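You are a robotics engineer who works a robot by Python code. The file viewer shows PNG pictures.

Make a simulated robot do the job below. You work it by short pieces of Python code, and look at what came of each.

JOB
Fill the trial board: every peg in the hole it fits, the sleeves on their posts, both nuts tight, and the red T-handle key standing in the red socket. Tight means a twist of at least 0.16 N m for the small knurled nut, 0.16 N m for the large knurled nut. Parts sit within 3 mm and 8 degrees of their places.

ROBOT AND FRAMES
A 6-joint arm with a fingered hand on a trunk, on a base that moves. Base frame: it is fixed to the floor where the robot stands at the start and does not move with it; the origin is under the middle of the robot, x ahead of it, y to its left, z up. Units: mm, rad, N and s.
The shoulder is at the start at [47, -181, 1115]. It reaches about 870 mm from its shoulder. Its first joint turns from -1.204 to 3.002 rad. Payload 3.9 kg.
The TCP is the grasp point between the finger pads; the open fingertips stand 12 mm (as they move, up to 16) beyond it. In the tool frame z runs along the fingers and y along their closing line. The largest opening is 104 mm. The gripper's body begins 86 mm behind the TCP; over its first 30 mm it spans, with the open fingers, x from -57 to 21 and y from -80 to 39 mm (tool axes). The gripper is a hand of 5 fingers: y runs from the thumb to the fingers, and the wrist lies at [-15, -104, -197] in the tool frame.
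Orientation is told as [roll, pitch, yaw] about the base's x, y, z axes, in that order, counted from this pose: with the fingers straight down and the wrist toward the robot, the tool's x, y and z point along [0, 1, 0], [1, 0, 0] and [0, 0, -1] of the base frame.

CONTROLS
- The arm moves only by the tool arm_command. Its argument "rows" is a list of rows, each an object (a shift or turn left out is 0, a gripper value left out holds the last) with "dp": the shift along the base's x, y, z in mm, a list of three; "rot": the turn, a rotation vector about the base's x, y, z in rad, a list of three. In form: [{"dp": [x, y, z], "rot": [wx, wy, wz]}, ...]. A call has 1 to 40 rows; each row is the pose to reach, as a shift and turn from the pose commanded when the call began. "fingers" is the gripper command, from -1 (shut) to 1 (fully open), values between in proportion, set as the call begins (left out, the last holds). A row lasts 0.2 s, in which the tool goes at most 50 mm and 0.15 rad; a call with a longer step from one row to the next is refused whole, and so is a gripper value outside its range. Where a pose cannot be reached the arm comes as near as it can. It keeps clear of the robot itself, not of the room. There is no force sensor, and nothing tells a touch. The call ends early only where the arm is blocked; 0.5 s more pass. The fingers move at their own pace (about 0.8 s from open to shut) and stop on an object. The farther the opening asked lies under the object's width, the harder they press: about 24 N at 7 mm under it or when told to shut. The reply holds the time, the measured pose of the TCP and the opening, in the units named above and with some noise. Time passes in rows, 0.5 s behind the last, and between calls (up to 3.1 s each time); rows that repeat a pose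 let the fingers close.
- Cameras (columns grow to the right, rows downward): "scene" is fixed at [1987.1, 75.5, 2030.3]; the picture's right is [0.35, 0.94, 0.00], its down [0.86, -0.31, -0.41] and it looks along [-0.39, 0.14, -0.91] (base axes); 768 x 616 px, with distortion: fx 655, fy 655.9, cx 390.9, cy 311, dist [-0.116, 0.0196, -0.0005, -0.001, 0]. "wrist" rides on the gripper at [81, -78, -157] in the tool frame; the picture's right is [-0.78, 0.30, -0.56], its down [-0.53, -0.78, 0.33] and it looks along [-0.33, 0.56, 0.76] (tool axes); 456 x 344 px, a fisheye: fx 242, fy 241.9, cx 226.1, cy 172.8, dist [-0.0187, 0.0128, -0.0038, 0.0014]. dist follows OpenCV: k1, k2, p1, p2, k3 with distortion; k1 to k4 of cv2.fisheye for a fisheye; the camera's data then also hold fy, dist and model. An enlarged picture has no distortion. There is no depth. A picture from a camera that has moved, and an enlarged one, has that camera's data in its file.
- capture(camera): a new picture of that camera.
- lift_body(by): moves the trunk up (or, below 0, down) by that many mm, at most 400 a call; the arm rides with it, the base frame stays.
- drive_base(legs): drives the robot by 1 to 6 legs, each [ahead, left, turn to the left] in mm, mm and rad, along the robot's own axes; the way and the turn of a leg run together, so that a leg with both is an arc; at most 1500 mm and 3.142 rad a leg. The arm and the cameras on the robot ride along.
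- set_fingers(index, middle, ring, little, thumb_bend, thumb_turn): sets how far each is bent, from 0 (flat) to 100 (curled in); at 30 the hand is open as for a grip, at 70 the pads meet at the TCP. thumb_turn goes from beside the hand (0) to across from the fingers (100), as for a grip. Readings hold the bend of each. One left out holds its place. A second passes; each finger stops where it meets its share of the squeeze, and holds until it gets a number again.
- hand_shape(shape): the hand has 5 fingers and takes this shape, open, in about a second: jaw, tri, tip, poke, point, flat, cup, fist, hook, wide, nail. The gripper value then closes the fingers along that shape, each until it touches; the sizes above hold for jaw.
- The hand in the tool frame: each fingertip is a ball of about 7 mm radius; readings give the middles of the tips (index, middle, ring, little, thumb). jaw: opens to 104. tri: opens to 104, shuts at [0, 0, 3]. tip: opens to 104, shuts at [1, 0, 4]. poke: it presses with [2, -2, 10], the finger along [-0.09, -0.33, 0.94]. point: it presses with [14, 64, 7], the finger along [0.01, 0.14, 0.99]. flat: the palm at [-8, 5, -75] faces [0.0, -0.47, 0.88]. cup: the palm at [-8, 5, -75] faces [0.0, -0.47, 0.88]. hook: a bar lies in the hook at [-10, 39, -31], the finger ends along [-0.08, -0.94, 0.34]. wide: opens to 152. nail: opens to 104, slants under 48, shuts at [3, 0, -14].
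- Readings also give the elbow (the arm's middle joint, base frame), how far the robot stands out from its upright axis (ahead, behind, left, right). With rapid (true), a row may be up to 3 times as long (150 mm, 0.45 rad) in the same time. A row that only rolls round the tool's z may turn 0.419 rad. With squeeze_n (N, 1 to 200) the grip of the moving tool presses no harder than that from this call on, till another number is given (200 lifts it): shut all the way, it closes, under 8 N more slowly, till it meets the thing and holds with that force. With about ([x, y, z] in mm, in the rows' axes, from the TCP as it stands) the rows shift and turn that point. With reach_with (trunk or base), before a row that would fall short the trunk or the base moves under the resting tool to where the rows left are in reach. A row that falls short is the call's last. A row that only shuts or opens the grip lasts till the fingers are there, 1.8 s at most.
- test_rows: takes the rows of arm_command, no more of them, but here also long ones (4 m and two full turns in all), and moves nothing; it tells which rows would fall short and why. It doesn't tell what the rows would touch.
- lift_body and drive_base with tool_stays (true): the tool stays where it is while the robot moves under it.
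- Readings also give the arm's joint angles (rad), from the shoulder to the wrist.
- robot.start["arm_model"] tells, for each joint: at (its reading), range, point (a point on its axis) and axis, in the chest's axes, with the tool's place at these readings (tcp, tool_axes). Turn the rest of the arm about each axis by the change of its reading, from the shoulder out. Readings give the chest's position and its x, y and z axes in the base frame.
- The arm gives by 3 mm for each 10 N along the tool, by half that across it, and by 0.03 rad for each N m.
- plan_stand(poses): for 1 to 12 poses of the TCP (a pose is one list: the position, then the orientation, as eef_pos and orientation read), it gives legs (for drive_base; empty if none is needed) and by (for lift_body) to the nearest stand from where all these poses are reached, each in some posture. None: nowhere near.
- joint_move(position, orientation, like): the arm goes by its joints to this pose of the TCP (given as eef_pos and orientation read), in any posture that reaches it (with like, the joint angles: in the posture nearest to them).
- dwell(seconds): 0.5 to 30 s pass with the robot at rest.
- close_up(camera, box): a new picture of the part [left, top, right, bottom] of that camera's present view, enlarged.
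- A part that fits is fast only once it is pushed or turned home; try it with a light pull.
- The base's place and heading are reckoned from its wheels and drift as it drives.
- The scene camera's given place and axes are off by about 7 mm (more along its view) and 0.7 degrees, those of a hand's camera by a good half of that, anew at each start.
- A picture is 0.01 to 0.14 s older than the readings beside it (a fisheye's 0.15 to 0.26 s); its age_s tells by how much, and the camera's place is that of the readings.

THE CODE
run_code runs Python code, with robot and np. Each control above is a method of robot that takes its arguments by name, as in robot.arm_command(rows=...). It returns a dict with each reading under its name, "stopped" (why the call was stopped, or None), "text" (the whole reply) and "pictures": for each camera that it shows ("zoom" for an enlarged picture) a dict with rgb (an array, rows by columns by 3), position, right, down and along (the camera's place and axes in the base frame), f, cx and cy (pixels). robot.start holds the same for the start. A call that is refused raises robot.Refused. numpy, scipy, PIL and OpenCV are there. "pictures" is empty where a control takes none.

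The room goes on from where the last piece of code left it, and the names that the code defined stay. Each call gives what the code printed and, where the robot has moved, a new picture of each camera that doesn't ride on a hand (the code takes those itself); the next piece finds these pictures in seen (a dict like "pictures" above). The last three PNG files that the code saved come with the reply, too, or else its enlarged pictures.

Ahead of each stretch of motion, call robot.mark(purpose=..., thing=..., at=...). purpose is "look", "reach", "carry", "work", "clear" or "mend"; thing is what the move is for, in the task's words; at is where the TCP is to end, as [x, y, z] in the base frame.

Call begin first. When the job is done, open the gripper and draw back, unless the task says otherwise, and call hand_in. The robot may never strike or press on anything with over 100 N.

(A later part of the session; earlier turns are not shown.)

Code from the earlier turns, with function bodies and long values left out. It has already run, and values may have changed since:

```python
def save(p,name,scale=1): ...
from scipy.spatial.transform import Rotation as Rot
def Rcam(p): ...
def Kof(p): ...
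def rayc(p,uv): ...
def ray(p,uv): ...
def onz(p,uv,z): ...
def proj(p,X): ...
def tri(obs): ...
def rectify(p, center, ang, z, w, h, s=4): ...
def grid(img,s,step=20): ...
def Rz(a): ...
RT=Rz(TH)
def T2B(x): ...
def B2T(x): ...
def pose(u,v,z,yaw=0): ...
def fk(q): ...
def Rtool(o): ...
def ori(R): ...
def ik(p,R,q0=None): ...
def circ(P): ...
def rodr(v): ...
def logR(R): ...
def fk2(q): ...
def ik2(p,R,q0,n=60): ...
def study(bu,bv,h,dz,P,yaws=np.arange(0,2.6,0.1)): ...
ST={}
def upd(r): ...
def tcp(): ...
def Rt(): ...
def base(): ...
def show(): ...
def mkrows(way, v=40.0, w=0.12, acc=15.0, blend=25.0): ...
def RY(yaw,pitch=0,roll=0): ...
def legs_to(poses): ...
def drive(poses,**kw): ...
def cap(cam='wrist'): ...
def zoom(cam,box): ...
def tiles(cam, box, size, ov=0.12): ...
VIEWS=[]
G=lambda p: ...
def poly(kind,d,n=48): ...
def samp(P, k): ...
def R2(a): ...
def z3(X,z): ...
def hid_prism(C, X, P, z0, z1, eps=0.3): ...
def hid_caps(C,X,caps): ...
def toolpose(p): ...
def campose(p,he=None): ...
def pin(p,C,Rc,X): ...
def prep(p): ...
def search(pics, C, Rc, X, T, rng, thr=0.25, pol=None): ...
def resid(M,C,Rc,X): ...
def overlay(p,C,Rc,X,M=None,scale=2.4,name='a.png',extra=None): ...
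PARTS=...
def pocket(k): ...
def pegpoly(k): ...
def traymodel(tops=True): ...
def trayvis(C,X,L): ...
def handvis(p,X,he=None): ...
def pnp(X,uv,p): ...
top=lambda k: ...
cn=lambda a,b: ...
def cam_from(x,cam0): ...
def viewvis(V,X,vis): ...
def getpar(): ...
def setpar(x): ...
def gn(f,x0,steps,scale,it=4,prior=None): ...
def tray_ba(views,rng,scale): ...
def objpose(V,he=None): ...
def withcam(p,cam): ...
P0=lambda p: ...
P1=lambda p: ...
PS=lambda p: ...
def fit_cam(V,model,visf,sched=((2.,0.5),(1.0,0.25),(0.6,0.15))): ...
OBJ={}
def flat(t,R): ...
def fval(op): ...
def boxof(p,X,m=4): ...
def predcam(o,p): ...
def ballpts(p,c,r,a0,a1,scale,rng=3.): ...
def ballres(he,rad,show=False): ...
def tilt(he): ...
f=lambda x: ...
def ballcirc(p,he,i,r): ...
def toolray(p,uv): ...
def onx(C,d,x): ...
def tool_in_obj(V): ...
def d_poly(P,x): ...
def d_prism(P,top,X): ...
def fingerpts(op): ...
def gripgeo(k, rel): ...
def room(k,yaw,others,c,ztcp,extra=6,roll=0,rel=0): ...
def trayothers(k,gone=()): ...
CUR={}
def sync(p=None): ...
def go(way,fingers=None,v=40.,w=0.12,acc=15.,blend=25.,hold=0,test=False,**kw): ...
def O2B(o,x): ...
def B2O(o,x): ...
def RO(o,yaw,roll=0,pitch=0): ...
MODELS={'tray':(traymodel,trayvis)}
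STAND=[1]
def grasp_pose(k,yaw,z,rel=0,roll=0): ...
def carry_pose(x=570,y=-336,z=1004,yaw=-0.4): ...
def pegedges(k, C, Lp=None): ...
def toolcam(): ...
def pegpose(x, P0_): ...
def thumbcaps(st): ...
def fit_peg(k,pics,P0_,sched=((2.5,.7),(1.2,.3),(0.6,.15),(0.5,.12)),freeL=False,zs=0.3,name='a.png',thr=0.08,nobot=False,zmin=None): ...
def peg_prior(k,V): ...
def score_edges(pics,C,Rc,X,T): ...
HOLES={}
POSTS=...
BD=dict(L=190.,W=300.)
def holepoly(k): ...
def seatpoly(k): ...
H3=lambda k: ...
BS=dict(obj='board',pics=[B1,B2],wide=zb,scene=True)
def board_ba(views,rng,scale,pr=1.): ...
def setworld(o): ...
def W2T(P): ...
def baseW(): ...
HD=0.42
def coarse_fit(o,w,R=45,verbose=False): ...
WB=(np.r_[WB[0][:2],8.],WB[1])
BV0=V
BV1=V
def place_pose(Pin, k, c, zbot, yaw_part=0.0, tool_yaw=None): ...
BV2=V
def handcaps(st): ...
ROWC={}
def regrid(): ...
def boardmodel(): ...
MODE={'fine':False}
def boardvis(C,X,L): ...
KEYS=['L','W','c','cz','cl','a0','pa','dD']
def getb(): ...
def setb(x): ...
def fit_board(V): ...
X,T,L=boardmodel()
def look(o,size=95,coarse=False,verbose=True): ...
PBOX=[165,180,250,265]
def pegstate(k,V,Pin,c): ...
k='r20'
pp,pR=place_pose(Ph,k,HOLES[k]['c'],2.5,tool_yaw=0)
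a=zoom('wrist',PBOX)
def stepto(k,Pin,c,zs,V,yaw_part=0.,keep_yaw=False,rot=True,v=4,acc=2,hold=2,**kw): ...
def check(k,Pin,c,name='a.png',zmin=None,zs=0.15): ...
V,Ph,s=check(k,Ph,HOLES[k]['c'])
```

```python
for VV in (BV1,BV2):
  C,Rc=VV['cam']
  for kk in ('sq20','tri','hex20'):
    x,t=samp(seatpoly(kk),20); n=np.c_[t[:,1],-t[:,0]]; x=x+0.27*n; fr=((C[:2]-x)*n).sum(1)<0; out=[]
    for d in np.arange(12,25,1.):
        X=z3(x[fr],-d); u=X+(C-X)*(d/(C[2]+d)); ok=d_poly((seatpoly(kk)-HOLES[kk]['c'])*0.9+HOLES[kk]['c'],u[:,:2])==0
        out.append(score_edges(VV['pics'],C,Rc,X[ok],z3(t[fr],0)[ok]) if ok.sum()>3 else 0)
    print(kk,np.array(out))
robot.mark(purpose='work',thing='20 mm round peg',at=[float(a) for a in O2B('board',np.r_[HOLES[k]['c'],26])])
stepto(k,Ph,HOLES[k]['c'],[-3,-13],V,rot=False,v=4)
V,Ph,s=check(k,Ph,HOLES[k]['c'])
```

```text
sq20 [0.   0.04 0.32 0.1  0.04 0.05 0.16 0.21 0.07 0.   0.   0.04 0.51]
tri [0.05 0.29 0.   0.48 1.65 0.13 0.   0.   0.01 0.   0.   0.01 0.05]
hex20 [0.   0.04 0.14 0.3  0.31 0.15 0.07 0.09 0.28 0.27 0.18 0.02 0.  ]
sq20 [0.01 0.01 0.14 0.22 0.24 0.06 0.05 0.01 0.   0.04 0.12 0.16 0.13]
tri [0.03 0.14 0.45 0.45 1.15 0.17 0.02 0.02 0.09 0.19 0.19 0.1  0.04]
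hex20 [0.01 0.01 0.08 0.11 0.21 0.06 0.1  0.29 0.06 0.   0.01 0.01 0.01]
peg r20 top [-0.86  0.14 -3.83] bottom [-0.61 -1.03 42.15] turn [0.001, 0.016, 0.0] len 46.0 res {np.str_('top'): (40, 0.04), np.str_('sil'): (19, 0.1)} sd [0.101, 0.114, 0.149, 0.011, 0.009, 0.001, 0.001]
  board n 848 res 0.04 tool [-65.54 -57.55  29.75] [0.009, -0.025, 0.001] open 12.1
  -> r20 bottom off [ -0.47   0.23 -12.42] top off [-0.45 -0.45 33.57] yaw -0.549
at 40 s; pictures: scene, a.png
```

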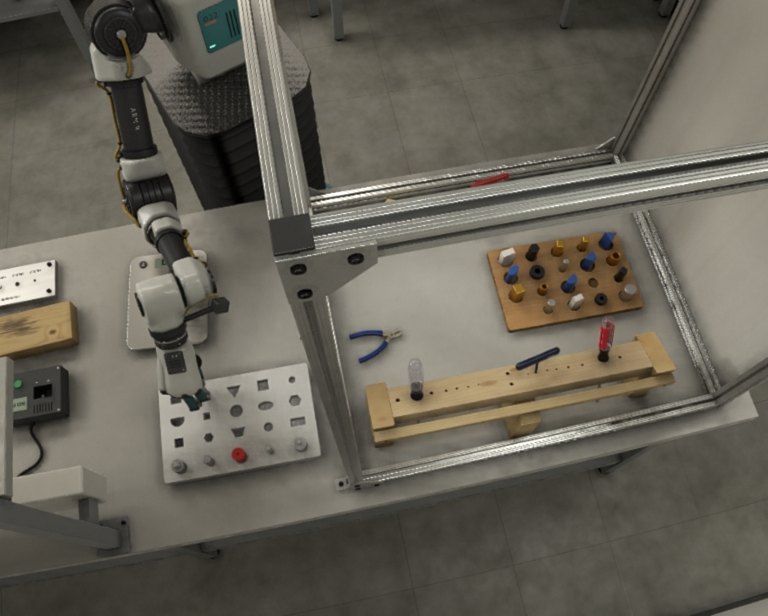

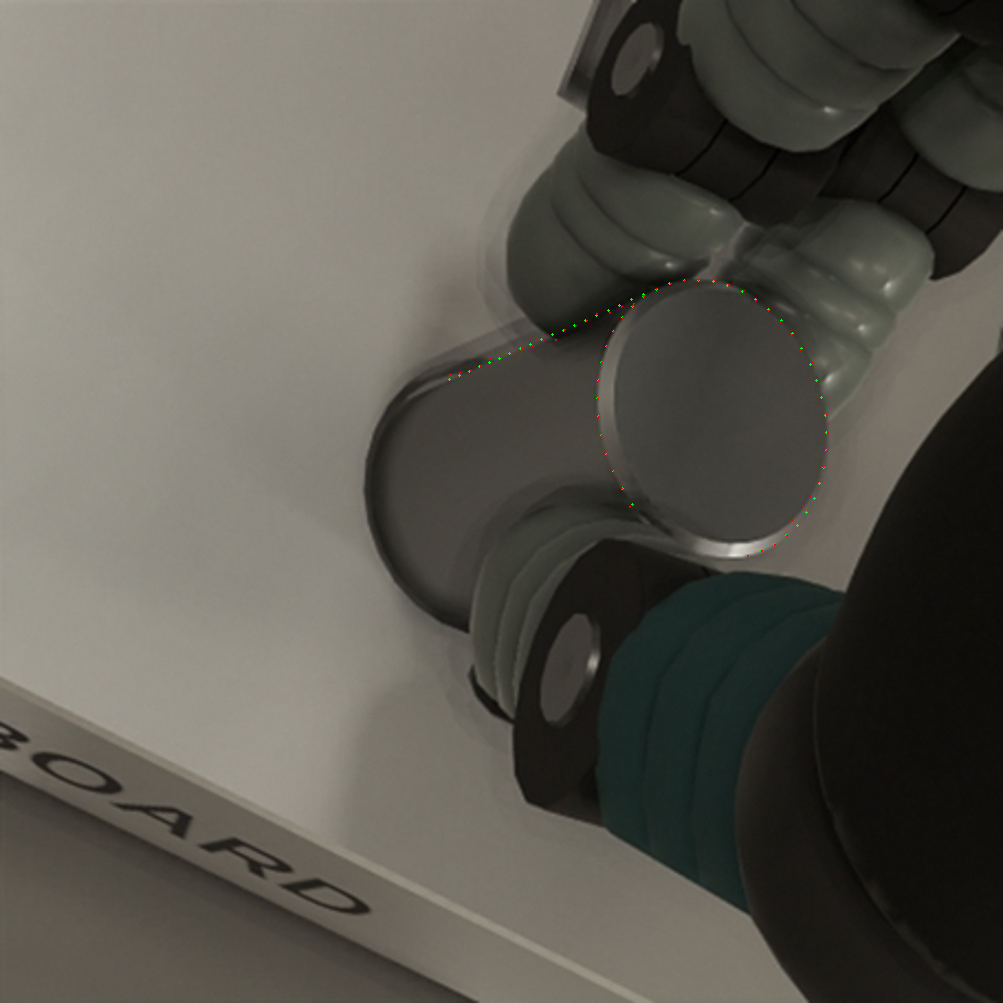

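```python
stepto(k,Ph,HOLES[k]['c'],[-17],V,rot=False,v=4,hold=1)
robot.mark(purpose='clear',thing='20 mm round peg',at=[float(a) for a in carry_pose()[0]])
go([(CUR['p'],None)],fingers=fval(27),hold=1); print(ST['opening'],ST['fingertips'])
ST['held']=None; PARTS[k]['where']='board'; HOLES[k]['filled']=True
cp,cR=carry_pose()
go([(CUR['p']+[0,0,50],None),(cp,cR)],v=35,acc=7,blend=20,hold=1); show()
V=look('board'); setworld('board')
def seated(k,V,name='a.png'):
    # height of a part's top over the board, from the hand camera
    C,Rc=V['cam']; x,t=samp(seatpoly(k),12); w=V['plain']; uv=proj(withcam(w,V['cam']),np.r_[HOLES[k]['c'],20]); p=zoom('wrist',[uv[0]-28,uv[1]-28,uv[0]+28,uv[1]+28])
    hs=np.arange(26,46,0.25); sc=[score_edges([p],C,Rc,z3(x,h-0.7),z3(t,0)) for h in hs]; h=hs[np.argmax(sc)]
    if name: overlay(p,C,Rc,z3(x,29.3),name=name,scale=1.5)
    print('seated?',k,'top at',h,'score %.2f'%max(sc)); return h
seated(k,V)
```

```text
28.5 [[9.7, 20.9, 4.5], [-9.1, 21.1, 4.2], [-24.6, -7.4, -57.4], [-36.7, -8.1, -62.2], [-0.6, -22.0, 2.7]]
t 44.4 tcpT [1510.   161.5 1004.7] oriT [0.008, -0.004, -0.018] open 28.5 base [855.49 257.82   0.38] elbowT [1190.74  122.58  978.2 ] q [0.782, 0.234, 0.0, 1.742, -0.002, -1.845, 0.305]
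board n 1053 res 0.06 tool [-89.38 -27.15 196.77] [0.008, -0.004, -0.001] | obj [1600.84  185.43  807.79] [-0.0001, 0.0001, -0.0153]
seated? r20 top at 30.25 score 0.54
at 44 s; pictures: scene, a.png
```

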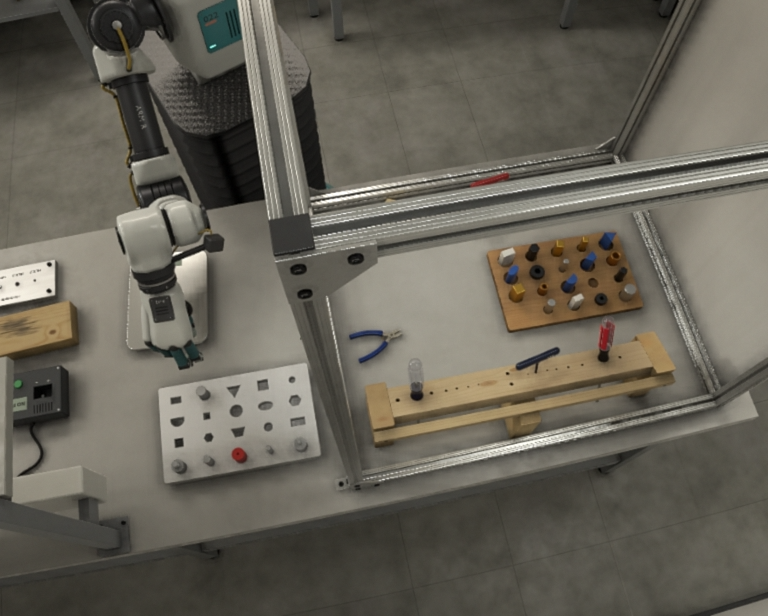

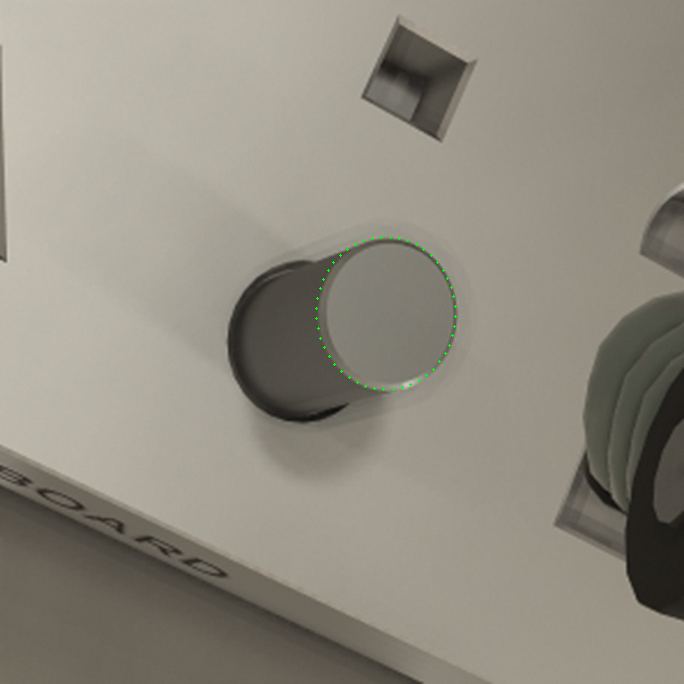

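```python
def chestW(bp,dz=0):
    Rb=Rz(bp[2]); tilt=0.0635-0.00099*dz
    return np.r_[bp[:2],0]+Rb@np.array([-13.-0.275*dz,-3.,1200.4+dz-794.4]),Rb@rodr([0,tilt,0])
def seg(a,b,r,n=8): return [np.r_[np.array(a)*(1-f)+np.array(b)*f,r] for f in np.linspace(0,1,n)]
def body(p,R,bp,dz=0,q0=(0.8,0.25,0,1.3,0.1,-1.4,0.2)):
    c,Rc=chestW(bp,dz); q,e,pts=ik2(Rc.T@(p-c),Rc.T@R,q0,100); _,_,pts,ax=fk2(q); pts=pts@Rc.T+c; a6=Rc@ax[5]
    S=np.array(seg((-15,-50,-125),(-15,-104,-197),38)+seg((-15,5,-85),(-15,-50,-125),40)+seg((0,-50,-50),(0,-45,-90),25)+[np.r_[88,-90,-172,27]]+seg((-35,25,-40),(-40,0,-60),18)+seg((0,45,-30),(0,25,-80),18))
    S[:,:3]=S[:,:3]@R.T+p
    S=np.r_[S,seg(pts[5]+0*a6,pts[5]-55*a6,46),seg(pts[3],pts[5]-25*a6,52,14),seg(pts[1],pts[3],62)]
    return S,q,e
def dseg(X,a,b):
    a,b=np.array(a,float),np.array(b,float); t=np.clip((X-a)@(b-a)/((b-a)@(b-a)),0,1); return np.linalg.norm(X-a-t[:,None]*(b-a),axis=1)
KEYIN=[True]
def clear(S):
    X,r=S[:,:3],S[:,3]; d={}
    if KEYIN[0]: d['key']=min((dseg(X,(-166,-180,150),(-178,-102,150))-8-r).min(),(dseg(X,(-171,-140,0),(-171,-140,150))-2-r).min())
    d['panel']=np.where(X[:,0]>-340,241-X[:,1]-r,999).min()
    d['posts']=min((dseg(X,(a,b,-16),(a,b,900))-21-r).min() for a,b in ((-300,225),(-285,-520),(336,-513)))
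    d['table']=np.where(X[:,0]>-400,X[:,2]-r-14,999).min()
    d['rack']=min((dseg(X,(225,75,-16),(225,75,110))-40-r).min(),(dseg(X,(230,75,110),(235,-430,110))-40-r).min(),(dseg(X,(228,-28,126),(182,-29,200))-15-r).min())
    k=min(d,key=d.get); return round(float(d[k]),0),k
TS=np.array([-730,125,0.42])
def options(k):
    q=PARTS[k]; per={'round':0.3,'sq':np.pi/2,'hex':np.pi/3,'tri':2*np.pi/3}.get(q['kind'],np.pi); y0=0 if q['kind']=='round' else q['yaw']
    return [y0+i*per for i in range(-5,6) if abs(y0+i*per)<1.4]
for k,q in PARTS.items():
    if q['where']!='tray' or k[:2] in('sl','nu'): continue
    for y in options(k):
        if q['kind']=='round' and abs(y)>0.95: continue
        out=[]
        for roll in (-0.3,-0.15,0,0.15,0.3,0.45):
            gp,gR,op=grasp_pose(k,y,30.5,0,roll); S,qq,e=body(gp,gR,TS); out.append((*clear(S),'' if e<1 else 'IK'))
        print(k,'%.2f'%y,' '.join('%s%d%s'%(o[1][:3],o[0],o[2]) for o in out))
print(Rtool([0,0,0])@rodr([0,0.3,0])@[0,0,-100])
```

```text
tri -0.24 pan-55 pan-33 pan-9 pan18 tab30 tab22
sq12 -0.24 pan2 pan24 tab32 tab32 tab30 tab22
sq12 1.33 tab31 tab32 tab32 tab32 tab30 tab22IK
sq16 -0.29 tab31 tab32 tab32 tab32 key29 key5
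sq16 1.28 key18 key18 key18 key23 tab30 tab22IK
hex20 -1.29 tab31 tab32 tab32 tab32 tab30 tab22
hex20 -0.24 tab31 tab32 key25 key8 key-6 key-19
hex20 0.81 key10 key18 key19 key18 key16 key15
rectL 0.19 key6 key8 key8 key7 key5 key12
trap 0.63 tab31 tab32 tab32 tab32 key25 key19
r12 -0.90 tab31 tab32 tab32 tab32 tab30 tab22
r12 -0.60 tab31 tab32 tab32 tab32 tab30 tab22
r12 -0.30 tab31 tab32 tab32 tab32 tab30 key11
r12 0.00 tab31 tab32 tab32 tab32 key11 key-7
r12 0.30 tab31 tab32 tab32 key17 key4 key-2
r12 0.60 tab31 tab32 key20 key13 key11 key12
r12 0.90 key27 key20 key18 key22 tab30 tab22IK
ell 0.65 key8 key14 key20 key24 tab30 tab22IK
hex15 -0.88 pan-58IK pan-45IK pan-29IK pan-13 pan3 pan19
hex15 0.17 pan-21 pan1 pan26 tab32 tab30 tab22
hex15 1.22 tab31 tab32 tab32IK tab32IK tab30IK tab22IK
D 0.64 tab31 tab32 key32 tab32 tab30IK tab22IK
sq20 -1.33 rac23IK tab32IK tab32IK tab32 tab30 key20
sq20 0.24 key3 key7 key14 key18 key22 tab22
r24 -0.90 pan-57IK pan-43IK pan-27IK pan-12IK pan5 pan19
r24 -0.60 pan-65IK pan-46IK pan-25IK pan-3 pan21 tab22
r24 -0.30 pan-58IK pan-36IK pan-12IK pan14 tab30 tab22
r24 0.00 pan-37IK pan-15IK pan11 tab32 tab30 tab22
r24 0.30 pan-5 pan17 tab32 tab32 tab30IK tab22IK
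r24 0.60 tab31 tab32 tab32IK tab32IK tab30IK tab22IK
r24 0.90 tab31 tab32IK tab32IK tab32IK tab30IK tab22IK
rectS 0.21 tab31 tab32 tab32 tab32 tab30 tab22IK
r16 -0.90 tab31IK tab32IK tab32IK tab32 tab30 tab22
r16 -0.60 tab31IK tab32IK tab32 tab32 key24 key0
r16 -0.30 tab31IK tab32 tab32 key31 key11 key-3
r16 0.00 tab31 tab32 tab32 key28 key23 tab22
r16 0.30 tab31 tab32 tab32 tab32 tab30IK tab22IK
r16 0.60 key29 tab32 tab32IK tab32IK tab30IK tab22IK
r16 0.90 tab31 tab32IK tab32IK tab32IK tab30IK tab22IK
[  0.   -29.55  95.53]
at 44 s; pictures: none, as the robot has not moved
```

```python
import itertools, functools, random
PEGS=[k for k in HOLES if not HOLES[k]['filled']]
OPT={'tri':[-0.239],'sq12':[-0.24],'sq16':[-0.29],'hex20':[-0.24],'rectL':[0.186],'trap':[0.629],'r12':[-0.6,-0.45,0.45,0],'ell':[0.648],'hex15':[0.168],'D':[0.645],'sq20':[0.239],'r24':[0.3,0.45,0.6],'rectS':[0.209],'r16':[0,-0.3,0.3]}
@functools.lru_cache(None)
def pairT(k,y,n): return room(k,y,[(n,pegpoly(n),PARTS[n]['h'])],pocket(k)+PARTS[k]['off'],34)[0]
@functools.lru_cache(None)
def pairB(k,y,n):
    if n in POSTS: o=[(n,poly('round',[d],24)+POSTS[n]['c'],h) for d,h in POSTS[n]['cyl']]
    else: o=[(n,seatpoly(n),30)]
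    return room(k,y,o,HOLES[k]['c'],26,extra=6)[0]
def rooms(order):
    left=set(n for n,q in PARTS.items() if q['where']=='tray'); done=[n for n in HOLES if HOLES[n]['filled']]; out=[]
    for k in order:
        left.discard(k)
        rt,yt=max((min(pairT(k,y,n) for n in left),y) for y in OPT[k])
        rb,yb=max((min(pairB(k,y,n) for n in done+list(POSTS)),y) for y in ([0,-0.5,0.5] if PARTS[k]['kind']=='round' else [0]))
        out.append((k,round(rt,1),yt,round(rb,1),yb)); done.append(k)
    return out
def cost(o): return sum(4*max(0,5-r[1])**2+max(0,4-r[3])**2 for r in rooms(o))
random.seed(1); best=None
for trial in range(6):
    o=PEGS[:]; random.shuffle(o); c=cost(o)
    for it in range(2500):
        o2=o[:]; x=o2.pop(random.randrange(len(o2))); o2.insert(random.randrange(len(o2)+1),x); c2=cost(o2)
        if c2<=c+20*(1-it/2500)*random.random(): o,c=o2,c2
    if best is None or c<best[0]: best=(c,o)
print(best[0]); 
for r_ in rooms(best[1]): print(r_)
for k in ('rectL','ell','sq20'):
  for dz in (0,60):
    gp,gR,op=grasp_pose(k,OPT[k][0],30.5); S,qq,e=body(gp,gR,(-700,125,0.42),dz); d=dseg(S[:,:3],(-166,-180,150),(-178,-102,150))-8-S[:,3]; print(k,dz,e<1,d.argmin(),S[d.argmin()],d.min().round(), 'forearm',d[49:].min().round())
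```

```text
511.33
('sq20', np.float64(-2.0), 0.239, np.float64(78.0), 0)
('rectS', np.float64(-0.4), 0.209, np.float64(34.8), 0)
('tri', np.float64(5.1), -0.239, np.float64(33.1), 0)
('r24', np.float64(9.8), 0.6, np.float64(4.5), -0.5)
('trap', np.float64(9.6), 0.629, np.float64(-3.4), 0)
('ell', np.float64(4.4), 0.648, np.float64(-1.7), 0)
('D', np.float64(12.0), 0.645, np.float64(2.3), 0)
('r12', np.float64(6.3), -0.6, np.float64(28.8), 0)
('sq12', np.float64(32.1), -0.24, np.float64(-1.1), 0)
('sq16', np.float64(28.1), -0.29, np.float64(-1.5), 0)
('hex20', np.float64(10.3), -0.24, np.float64(0.6), 0)
('hex15', np.float64(7.4), 0.168, np.float64(0.5), 0)
('rectL', np.float64(33.0), 0.186, np.float64(-1.2), 0)
('r16', np.float64(10.2), -0.3, np.float64(4.5), -0.5)
rectL 0 True 2 [-125.48 -142.44  179.57   38.  ] 8.0 forearm 16.0
rectL 60 True 2 [-125.48 -142.44  179.57   38.  ] 8.0 forearm 18.0
ell 0 True 59 [-174.21 -175.52  227.75   52.  ] 18.0 forearm 18.0
ell 60 True 24 [-146.1   -99.93  206.     27.  ] 29.0 forearm 30.0
sq20 0 True 58 [-175.28 -136.7   216.98   52.  ] 7.0 forearm 7.0
sq20 60 True 58 [-173.94 -127.75  236.77   52.  ] 27.0 forearm 27.0
at 44 s; pictures: none, as the robot has not moved
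```

```python
@functools.lru_cache(None)
def pairBz(k,y,n,z):
    if n in POSTS: o=[(n,poly('round',[d],24)+POSTS[n]['c'],h) for d,h in POSTS[n]['cyl']]
    else: o=[(n,seatpoly(n),30)]
    return room(k,y,o,HOLES[k]['c'],z,extra=6)[0]
pairB0=pairB
def cost(o):
    global pairB
    pairB=lambda k,y,n: pairBz(k,y,n,26); r0=rooms(o)
    return sum(4*max(0,6-r[1])**2+0.1*max(0,4-r[3])**2 for r in r0)
best=None
for trial in range(5):
    o=PEGS[:]; random.shuffle(o); c=cost(o)
    for it in range(2500):
        o2=o[:]; x=o2.pop(random.randrange(len(o2))); o2.insert(random.randrange(len(o2)+1),x); c2=cost(o2)
        if c2<=c+10*(1-it/2500)**2*random.random(): o,c=o2,c2
    if best is None or c<best[0]: best=(c,o)
r0=rooms(best[1]); pairB=lambda k,y,n: pairBz(k,y,n,32); r1=rooms(best[1]); print(best[0])
for a_,b_ in zip(r0,r1): print(a_[0],'tray',a_[1],a_[2],'board seated',a_[3],a_[4],'10 mm in',b_[3])
```

```text
453.045
sq20 tray -2.0 0.239 board seated 78.0 0 10 mm in 80.0
tri tray 5.1 -0.239 board seated 33.1 0 10 mm in 33.1
rectS tray -0.4 0.209 board seated 34.8 0 10 mm in 34.8
D tray 12.0 0.645 board seated 2.3 0 10 mm in 6.6
r24 tray 9.8 0.6 board seated 4.5 -0.5 10 mm in 4.9
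ell tray 4.4 0.648 board seated -1.7 0 10 mm in 2.2
trap tray 9.6 0.629 board seated -3.4 0 10 mm in -0.0
r12 tray 6.3 -0.6 board seated 28.8 0 10 mm in 29.9
hex20 tray 10.3 -0.24 board seated 0.6 0 10 mm in 4.4
r16 tray 10.2 -0.3 board seated 4.5 -0.5 10 mm in 7.8
sq16 tray 28.5 -0.29 board seated -1.5 0 10 mm in 1.2
rectL tray 33.0 0.186 board seated -1.2 0 10 mm in 2.8
sq12 tray 42.0 -0.24 board seated -1.1 0 10 mm in 3.2
hex15 tray 7.4 0.168 board seated 0.5 0 10 mm in 2.3
at 44 s; pictures: none, as the robot has not moved
```

```python
def to_tray(thing,a=-690,b=125,at=None):
    robot.mark(purpose='reach',thing=thing,at=[float(x) for x in (O2B('tray',at) if at is not None else O2B('tray',[0,0,200]))])
    b0=baseW(); drive([W2T((-1085,b0[1],HD)),W2T((-1085,-130,HD)),W2T((a,b,HD))]); upd(robot.dwell(seconds=0.5)); STAND[0]+=1
    V=look('tray',coarse=True,size=90); setworld('tray'); print('base',baseW()); return V
def to_board(thing,at,a=-570,b=-635):
    robot.mark(purpose='carry',thing=thing,at=[float(x) for x in O2B('board',at)])
    drive([W2T((-1085,-130,HD)),W2T((-1085,b,HD)),W2T((a,b,HD))]); upd(robot.dwell(seconds=0.5)); STAND[0]+=1
    V=look('board',coarse=True,size=90); setworld('board'); print('base',baseW()); return V
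def setworld(o):
    t,R=flat(*OBJ[o])
    if o=='tray': OBJ['board']=(t+R@WB[0],R@WB[1])
    else: Rw=R@WB[1].T; OBJ['tray']=(t-Rw@WB[0],Rw)
WB=(np.r_[WB[0][:2],9.],WB[1])
OBJ['board']=objpose(BV2); setworld('board'); print(baseW())
V=to_tray('24 mm round peg',at=np.r_[pocket('r24'),34]); save(V['plain'],'a.png',1.6)
```

```text
[-563.37 -661.8     0.41]
coarse tray score 0.225 [  0. -10.  -8.]
tray n 1074 res 0.13 tool [-25.57  45.81 208.79] [0.004, 0.003, 0.01] | obj [1422.76  899.52  794.4 ] [-0.0002, -0.0002, -0.0259]
base [-684.72  129.13    0.41]
at 54 s; pictures: scene, a.png
```

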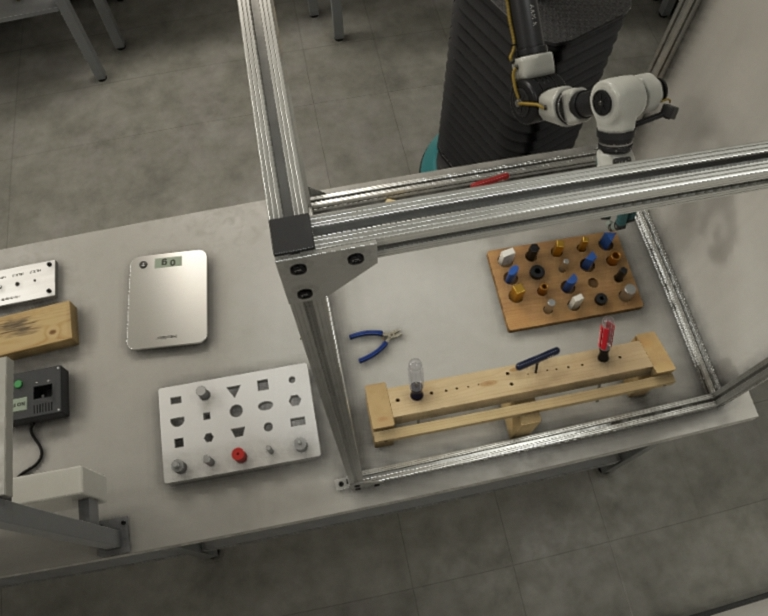

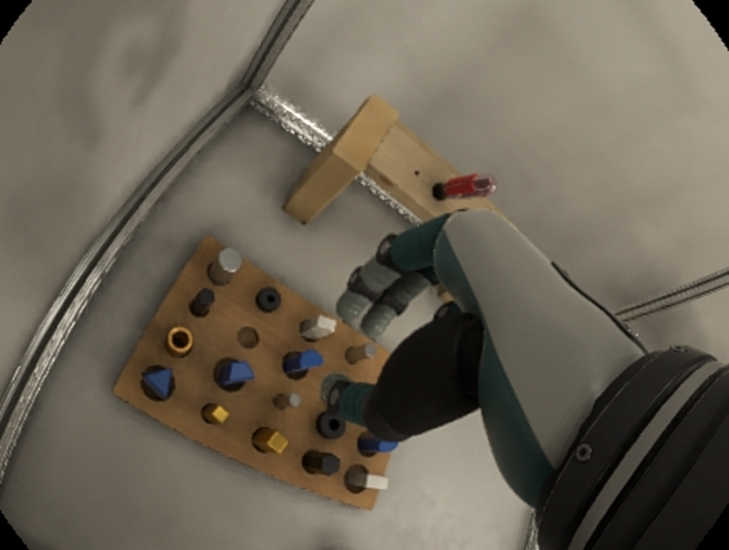

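```python
def toolW():
    t,R=OBJ['tray']; return R.T@(CUR['p']-t),R.T@CUR['R']
def pathclear(wayW,dz=0):
    # least room of wrist and arm along a path given in the tray's frame
    p0,R0_=toolW(); bp=baseW(); worst=(999,''); bad=False
    for p1,R1 in wayW:
        R1=R0_ if R1 is None else R1
        for f in np.linspace(0.2,1,5):
            S,q,e=body(p0*(1-f)+p1*f,rodr(f*logR(R1@R0_.T))@R0_,bp,dz); worst=min(worst,clear(S)); bad|=e>1
        p0,R0_=p1,R1
    return worst,bad
def TW(way,o='tray'): return [(O2B(o,p),None if R is None else OBJ[o][1]@R) for p,R in way]
DZ=[0]
def approach(k,yaw,thing,roll=0,pitch=0,depth=7.5,extra=4.,shift=0.,rel=0.,via=None,minroom=5):
    q=PARTS[k]; op,cy=gripgeo(k,rel); gR=Rtool([0,0,yaw])@rodr([0,roll,0])@rodr([pitch,0,0])
    gp=np.r_[pocket(k)+q['off'],q['top']-depth]-gR@np.array([0,cy,3.5]); sh=gR@[0,shift,0]
    way=(via or [])+[(gp+sh+[0,0,depth+55],gR),(gp+sh+[0,0,depth+14],gR)]
    c,bad=pathclear(way+[(gp,gR)],DZ[0]); print('room',c,'ik short' if bad else '')
    txt=go(TW(way+[(gp,gR)]),test=True)['text']
    assert c[0]>=minroom and txt.startswith('every row'),txt
    robot.mark(purpose='reach',thing=thing,at=[float(a) for a in O2B('tray',gp)])
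    go(TW(way),fingers=fval(op+extra),v=40,acc=9,hold=2); V=look('tray')
    G=dict(k=k,gp=gp,gR=gR,op=op,sh=sh,thing=thing); return G
def descend(G):
    go(TW([(G['gp']+G['sh'],G['gR'])]),v=10,acc=5,hold=2); V=look('tray'); print('want',G['gp'],'tips',np.array(ST['fingertips'])[[0,1,4]].ravel()); G['V0']=V
def close(G,sq=12):
    k=G['k']; err=np.linalg.norm(G['V0']['tool'][0]-G['gp']) if 'V0' in G else 0
    tg=TW([(G['gp'],G['gR'])]) if err>0.8 else [(CUR['p'],None)]
    go(tg,fingers=-1,squeeze_n=sq,hold=4); V=look('tray'); a=zoom('wrist',PBOX); G['V']=V; G['pic']=a
    print('open',ST['opening'],'tips',np.array(ST['fingertips'])[[0,1,4]].ravel())
    G['prior']=peg_prior(k,V); G['P'],_=fit_peg(k,[a],G['prior'],zmin=-PARTS[k]['top']+4,name='a.png')
def lift(G,up=55,via=None):
    k=G['k']; PARTS[k]['where']='hand'; ST['held']=(np.linalg.norm(poly(PARTS[k]['kind'],PARTS[k]['dims']),axis=1).max()+2,PARTS[k]['len']-4)
    c=HOLES[k]['c'] if k in HOLES else POSTS[k]['c']
    robot.mark(purpose='carry',thing=G['thing'],at=[float(x) for x in O2B('board',np.r_[c,30])])
    cp,cR=carry_pose(z=1004+DZ[0]); way=[(CUR['p']+[0,0,up],None)]+TW(via or [])+[(cp,cR)]
    t,R=OBJ['tray']; cl,bad=pathclear([(R.T@(p-t),None if r is None else R.T@r) for p,r in way],DZ[0]); print('room on the way up',cl); assert cl[0]>=3
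    go(way,v=35,acc=7,blend=20,hold=1)
    a=zoom('wrist',PBOX); G['P'],_=fit_peg(k,[a],G['P'],name='b.png'); print('open',ST['opening'])
G=approach('r24',0.5,'24 mm round peg'); descend(G); close(G)
```

```text
room (32.0, 'table') 
tray n 551 res 0.15 tool [ 66.57 115.19  55.6 ] [-0.001, -0.003, 0.496] | obj [1423.26  900.07  794.98] [0.002, 0.0012, -0.0285]
tray n 474 res 0.14 tool [ 64.8  114.66  32.82] [0.001, -0.002, 0.505] | obj [1422.49  899.44  795.63] [-0.0008, 0.0018, -0.0273]
want [ 65.6  115.27  34.  ] tips [  9.7  20.9   4.5  -9.1  21.1   4.2  -1.1 -20.3   2.8]
tray n 468 res 0.15 tool [ 65.28 115.29  34.2 ] [-0.001, -0.002, 0.505] | obj [1422.85  899.64  796.37] [-0.0009, 0.0019, -0.0288]
open 17.9 tips [  8.7  14.6   4.5  -8.9  16.2   3.8  -0.6 -16.3   2.8]
peg r24 top [-0.19  0.84 -3.75] bottom [ 0.41  0.21 42.24] turn [0.011, 0.012, 0.0] len 46.0 res {np.str_('top'): (44, 0.03), np.str_('sil'): (21, 0.02)} sd [0.161, 0.166, 0.286, 0.01, 0.008, 0.001, 0.001]
at 59 s; pictures: scene, a.png
```

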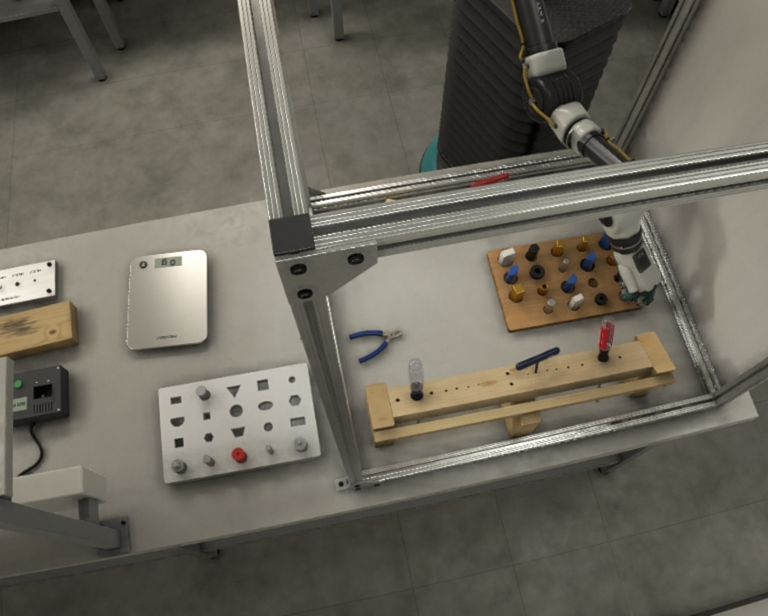

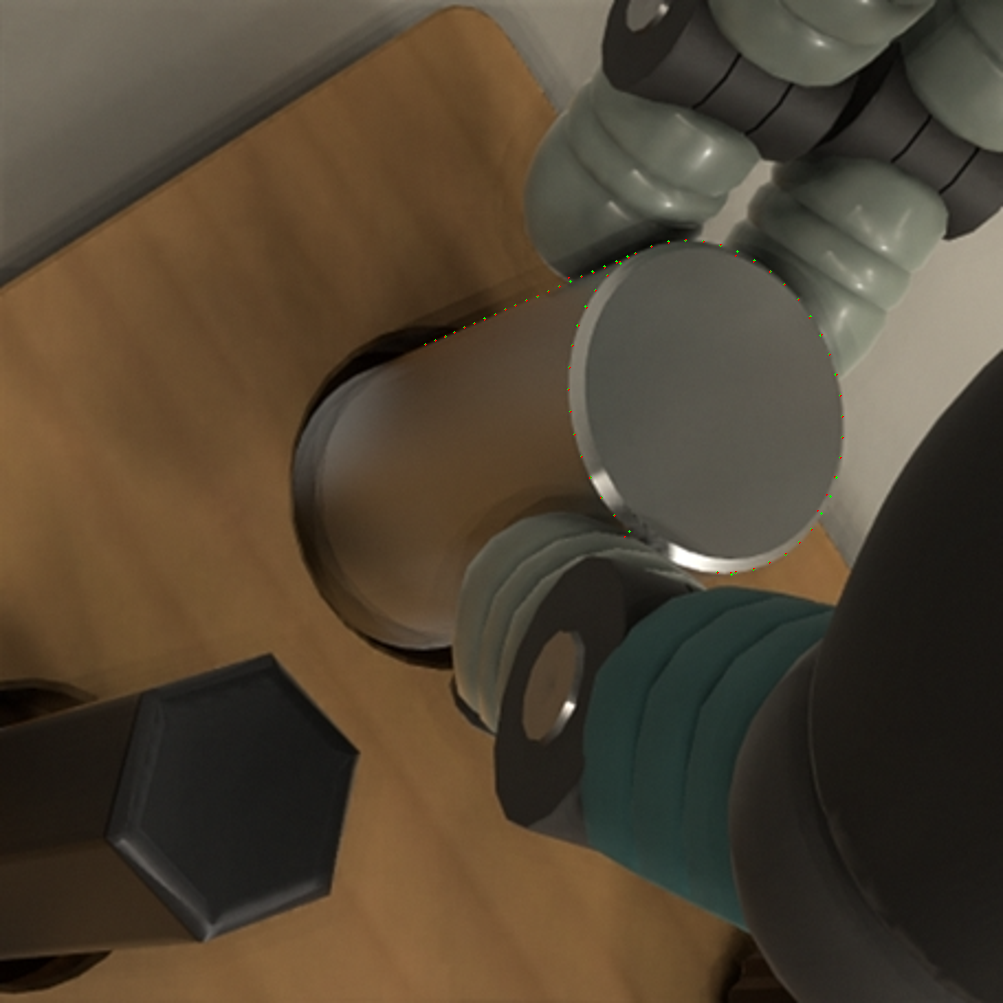

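```python
def fit_peg_q(*a,**k):
    return fit_peg(*a,**k)
def hover(G,tool_yaw=None,yaw_part=0.,z=7.,top=0.):
    k=G['k']; c=HOLES[k]['c'] if k in HOLES else POSTS[k]['c']; G['c']=c
    a=zoom('wrist',PBOX); G['P'],_=fit_peg(k,[a],G['P'],name=None,zs=0.15)
    pp,pR=place_pose(G['P'],k,c,top+z,yaw_part,tool_yaw=tool_yaw); G['yp']=yaw_part; G['keep']=tool_yaw is not None
    way=TW([(pp+[0,0,max(60-top,30)],pR),(pp,None)],'board'); txt=go(way+TW([(pp-[0,0,25],None)],'board'),test=True)['text']; assert txt.startswith('every row'),txt
    t,R=OBJ['tray']; cl,bad=pathclear([(R.T@(p-t),None if r is None else R.T@r) for p,r in way],DZ[0]); assert cl[0]>=5,cl
    go(way,v=38,acc=8,hold=2)
    G['V'],G['P'],G['s']=check(k,G['P'],c)
def needrot(G):
    b,t,y=G['s']; tl=np.linalg.norm((t-b)[:2])/PARTS[G['k']]['len']
    return tl>0.012 or (not G['keep'] and abs((y-G['yp']+np.pi)%(2*np.pi)-np.pi)>0.012)
def step(G,zs,name='a.png',v=4):
    k=G['k']; stepto(k,G['P'],G['c'],zs,G['V'],G['yp'],keep_yaw=G['keep'],rot=needrot(G),v=v)
    G['V'],G['P'],G['s']=check(k,G['P'],G['c'],name=name)
def board_room(G,zb,extra=4):
    k=G['k']; o=[(n,seatpoly(n),30) for n,h in HOLES.items() if h['filled']]+[(n,poly('round',[d],24)+q['c'],h) for n,q in POSTS.items() for d,h in q['cyl']]
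    y=ori(G['V']['tool'][1])[2]; ztcp=zb+PARTS[k]['len']+G['P'][0][2]
    return room(k,y,o,G['c'],ztcp,extra=extra)
def release(G,extra=4.,nextop=None):
    k=G['k']; robot.mark(purpose='clear',thing=G['thing'],at=[float(a) for a in carry_pose()[0]])
    go([(CUR['p'],None)],fingers=fval(G['op']+extra),hold=1); print('open',ST['opening'],np.array(ST['fingertips'])[[0,1,4]].ravel())
    ST['held']=None; PARTS[k]['where']='board'
    if k in HOLES: HOLES[k]['filled']=True
    cp,cR=carry_pose(z=1004+DZ[0])
    go([(CUR['p']+[0,0,50],None),(cp,cR)],v=38,acc=7,blend=20,hold=2)
    V=look('board'); setworld('board'); return V
def push(G):
    zb=-17.
    while board_room(G,max(zb,-16))[0]<2.5 and zb<-8: zb+=1
    print('push to',zb,board_room(G,max(zb,-16)))
    robot.mark(purpose='work',thing=G['thing'],at=[float(a) for a in O2B('board',np.r_[G['c'],zb+42])])
    step(G,[-2,zb],name='b.png',v=4); return zb
lift(G); V=to_board(G['thing'],np.r_[HOLES['r24']['c'],26]); hover(G,tool_yaw=0); step(G,[3,-0.3])
```

```text
room on the way up (43.0, 'table')
peg r24 top [-0.17  0.67 -3.61] bottom [ 0.21  0.67 42.39] turn [-0.014, -0.005, 0.0] len 46.0 res {np.str_('top'): (40, 0.08), np.str_('sil'): (26, 0.26), np.str_('bot'): (22, 0.02)} sd [0.153, 0.176, 0.276, 0.004, 0.003, 0.001, 0.001]
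open 16.2
coarse board score 0.243 [  0.     7.33 -10.  ]
board n 926 res 0.05 tool [-125.49  -25.67  201.74] [-0.001, 0.006, -0.019] | obj [1596.84  165.47  801.55] [-0.0006, 0.0023, -0.0241]
base [-596.93 -643.85    0.39]
peg r24 top [ 0.62  0.51 -3.57] bottom [-0.1   0.72 42.42] turn [-0.004, -0.024, 0.0] len 46.0 res {np.str_('top'): (41, 0.07), np.str_('sil'): (26, 0.01), np.str_('bot'): (18, 0.01)} sd [0.106, 0.128, 0.147, 0.004, 0.003, 0.001, 0.001]
peg r24 top [ 0.62  0.62 -3.53] bottom [-0.36  0.55 42.46] turn [0.006, -0.006, 0.0] len 46.0 res {np.str_('top'): (40, 0.05), np.str_('sil'): (25, 0.02), np.str_('bot'): (18, 0.03)} sd [0.093, 0.111, 0.145, 0.003, 0.003, 0.001, 0.001]
  board n 671 res 0.03 tool [-21.74  -0.47  48.32] [0.018, 0.002, 0.005] open 17.0
  -> r24 bottom off [ 0.78 -0.06  5.86] top off [ 0.93  0.08 51.86] yaw -0.499
peg r24 top [ 0.67  0.55 -3.54] bottom [ 0.49 -0.42 42.45] turn [0.02, 0.017, -0.0] len 46.0 res {np.str_('top'): (41, 0.04), np.str_('sil'): (26, 0.05), np.str_('bot'): (20, 0.09)} sd [0.092, 0.108, 0.145, 0.003, 0.003, 0.001, 0.001]
  board n 634 res 0.03 tool [-23.11  -0.65  42.3 ] [0.018, 0.003, 0.004] open 17.0
  -> r24 bottom off [-1.63  0.59 -0.14] top off [-0.5  -0.03 45.85] yaw -0.499
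at 77 s; pictures: scene, b.png, a.png
```

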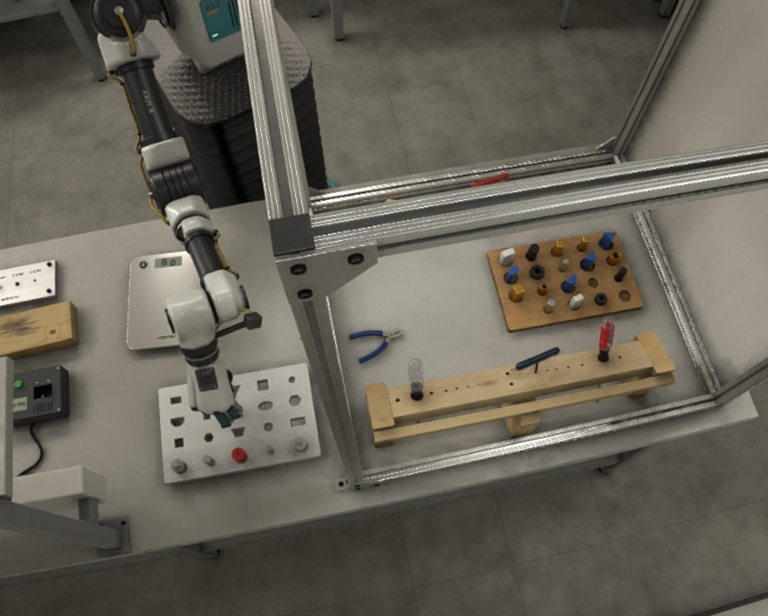

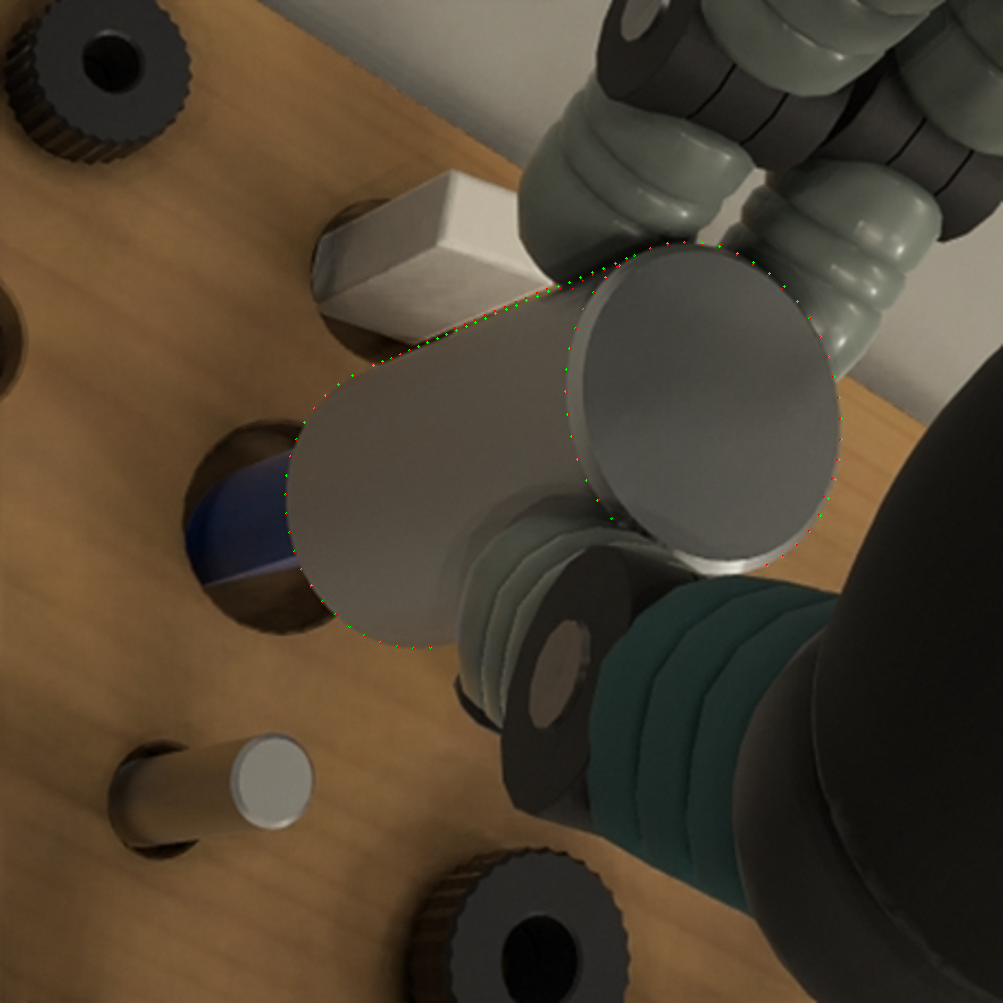

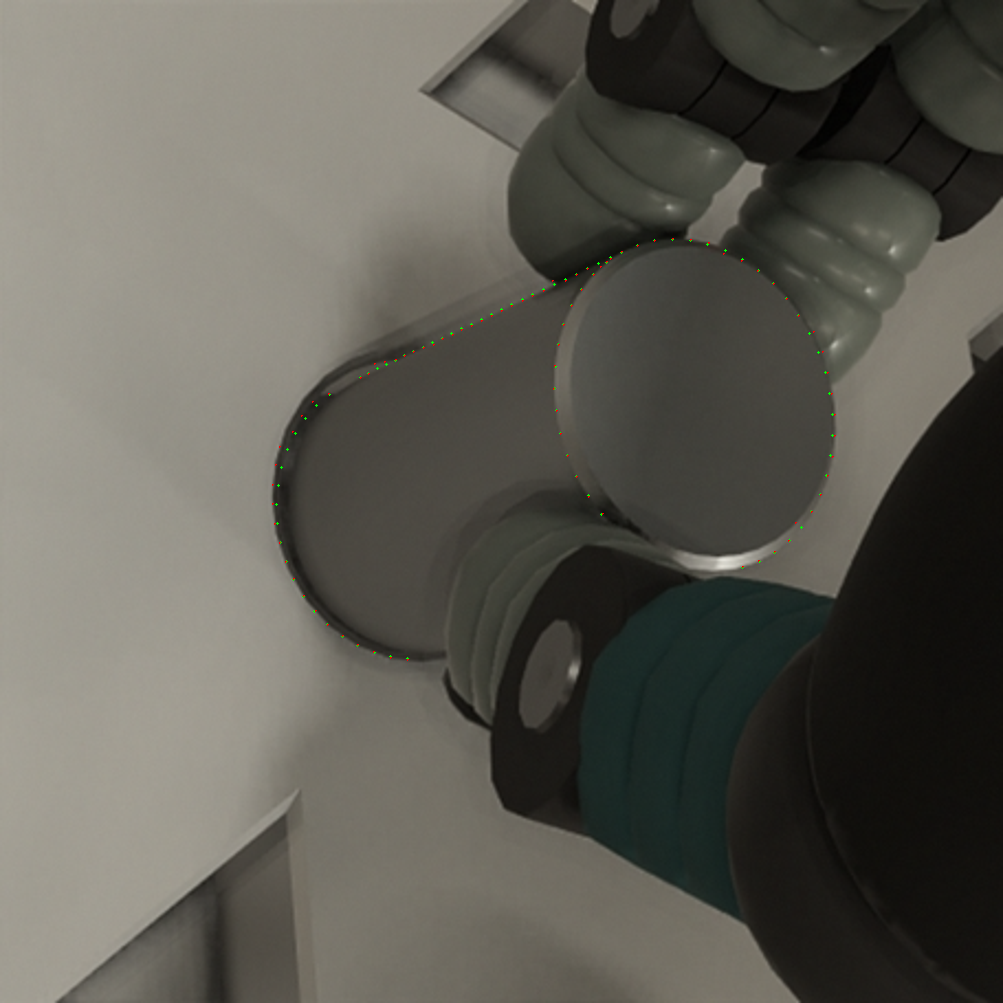

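```python
import inspect
def fit_peg(k,pics,P0_,sched=((2.5,.7),(1.2,.3),(0.6,.15),(0.5,.12)),freeL=False,zs=0.3,name='a.png',thr=0.08,zmin=None,ts=0.08,ys=0.1,quiet=False):
    Ct,Rtc=toolcam(); x=np.zeros(7); q=PARTS[k]; L0=q['len']; st=pics[0]['st']
    for rng,sc in sched:
        t,R=pegpose(x,P0_); C=R.T@(Ct-t); X,T,L=pegedges(k,C,L0+x[6]); isb=(L=='bot'); X0=X.copy(); X0[isb,2]+=x[6]
        ok=~hid_caps(Ct,X@R.T+t,thumbcaps(st))
        if zmin is not None: ok&=X[:,2]>zmin
        I=np.where(ok)[0]; M=search(pics,C,Rtc@R,X[I],T[I],rng,thr=thr); M[:,0]=I[M[:,0].astype(int)]
        def f(y):
            t,R=pegpose(y,P0_); Xy=X0.copy(); Xy[isb,2]-=y[6]
            return np.r_[resid(M,Ct,Rtc,Xy@R.T+t)]
        pr=np.array([3,3,zs,ts,ts,.001 if q['kind']=='round' else ys,5 if freeL else .001])
        y=x.copy()
        for _ in range(3):
            r=f(y); stp=np.array([.01]*3+[1e-4]*3+[.01]); J=np.array([(f(y+np.eye(7)[i]*stp[i])-r)/stp[i] for i in range(7)]).T; dx=np.zeros(7)
            for _2 in range(6):
                w=0.15/(1+((r+J@dx)/sc)**2)/sc**2; H=(J*w[:,None]).T@J+np.diag(1/pr**2); dx=-np.linalg.solve(H,(J*w[:,None]).T@r+y/pr**2)
            y=y+dx
        x=y
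    t,R=pegpose(x,P0_); r=f(x); Xy=X0.copy(); Xy[isb,2]-=x[6]
    if name: overlay(pics[0],Ct,Rtc,(Xy@R.T+t)[I],M,name=name,scale=1.8)
    lab=L[M[:,0].astype(int)]
    if not quiet: print('peg',k,'top',t,'bottom',t+R@[0,0,-L0-x[6]],'turn',x[3:6].round(3).tolist(),('len %.1f'%(L0+x[6]) if freeL else ''),' '.join('%s %d/%.2f'%(l,(lab==l).sum(),np.median(np.abs(r[lab==l]))) for l in sorted(set(lab))))
    return (t,R),L0+x[6]
def check(k,Pin,c,name='a.png',zs=0.15):
    V=look('board',verbose=False); a=zoom('wrist',PBOX); V['peg']=a
    t,R=V['tool']; topz=(t+R@Pin[0])[2]; near=topz<PARTS[k]['len']+3.5 and k in HOLES
    P,_=fit_peg(k,[a],Pin,sched=((1.5,.5),(1,.3),(0.6,.15),(0.4,.1)),name=name,zs=zs,zmin=max(-topz+4,-PARTS[k]['len']+4) if near else None,ts=0.006 if near else 0.05)
    print('  board n',V['n'],'res %.2f'%V['res'],'tool',t,ori(R).round(3).tolist(),'open',ST['opening']); s=pegstate(k,V,P,c)
    return V,P,s
G['P']=(G['P'][0],rodr([-0.02,-0.017,0])@G['P'][1])
G['V'],G['P'],G['s']=check('r24',G['P'],G['c'])
zb=push(G)
```

```text
peg r24 top [ 0.62  0.62 -3.51] bottom [-0.3   0.47 42.48] turn [0.002, 0.001, 0.0]  sil 25/0.04 top 41/0.05
  board n 638 res 0.03 tool [-23.07  -0.61  42.24] [0.017, 0.003, 0.005] open 17.0
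  -> r24 bottom off [-0.67 -0.18 -0.24] top off [-0.39 -0.04 45.76] yaw -0.499
push to -17.0 (np.float64(34.62136451171757), 'key')
peg r24 top [-0.07  0.98 -3.49] bottom [-0.82  0.81 42.51] turn [0.001, 0.004, 0.0]  sil 13/0.12 top 40/0.08
  board n 613 res 0.03 tool [-22.18  -0.78  26.61] [0.018, 0.001, 0.005] open 17.0
  -> r24 bottom off [  0.62  -0.83 -15.91] top off [ 0.85 -0.91 30.09] yaw -0.499
at 78 s; pictures: scene, a.png, b.png
```

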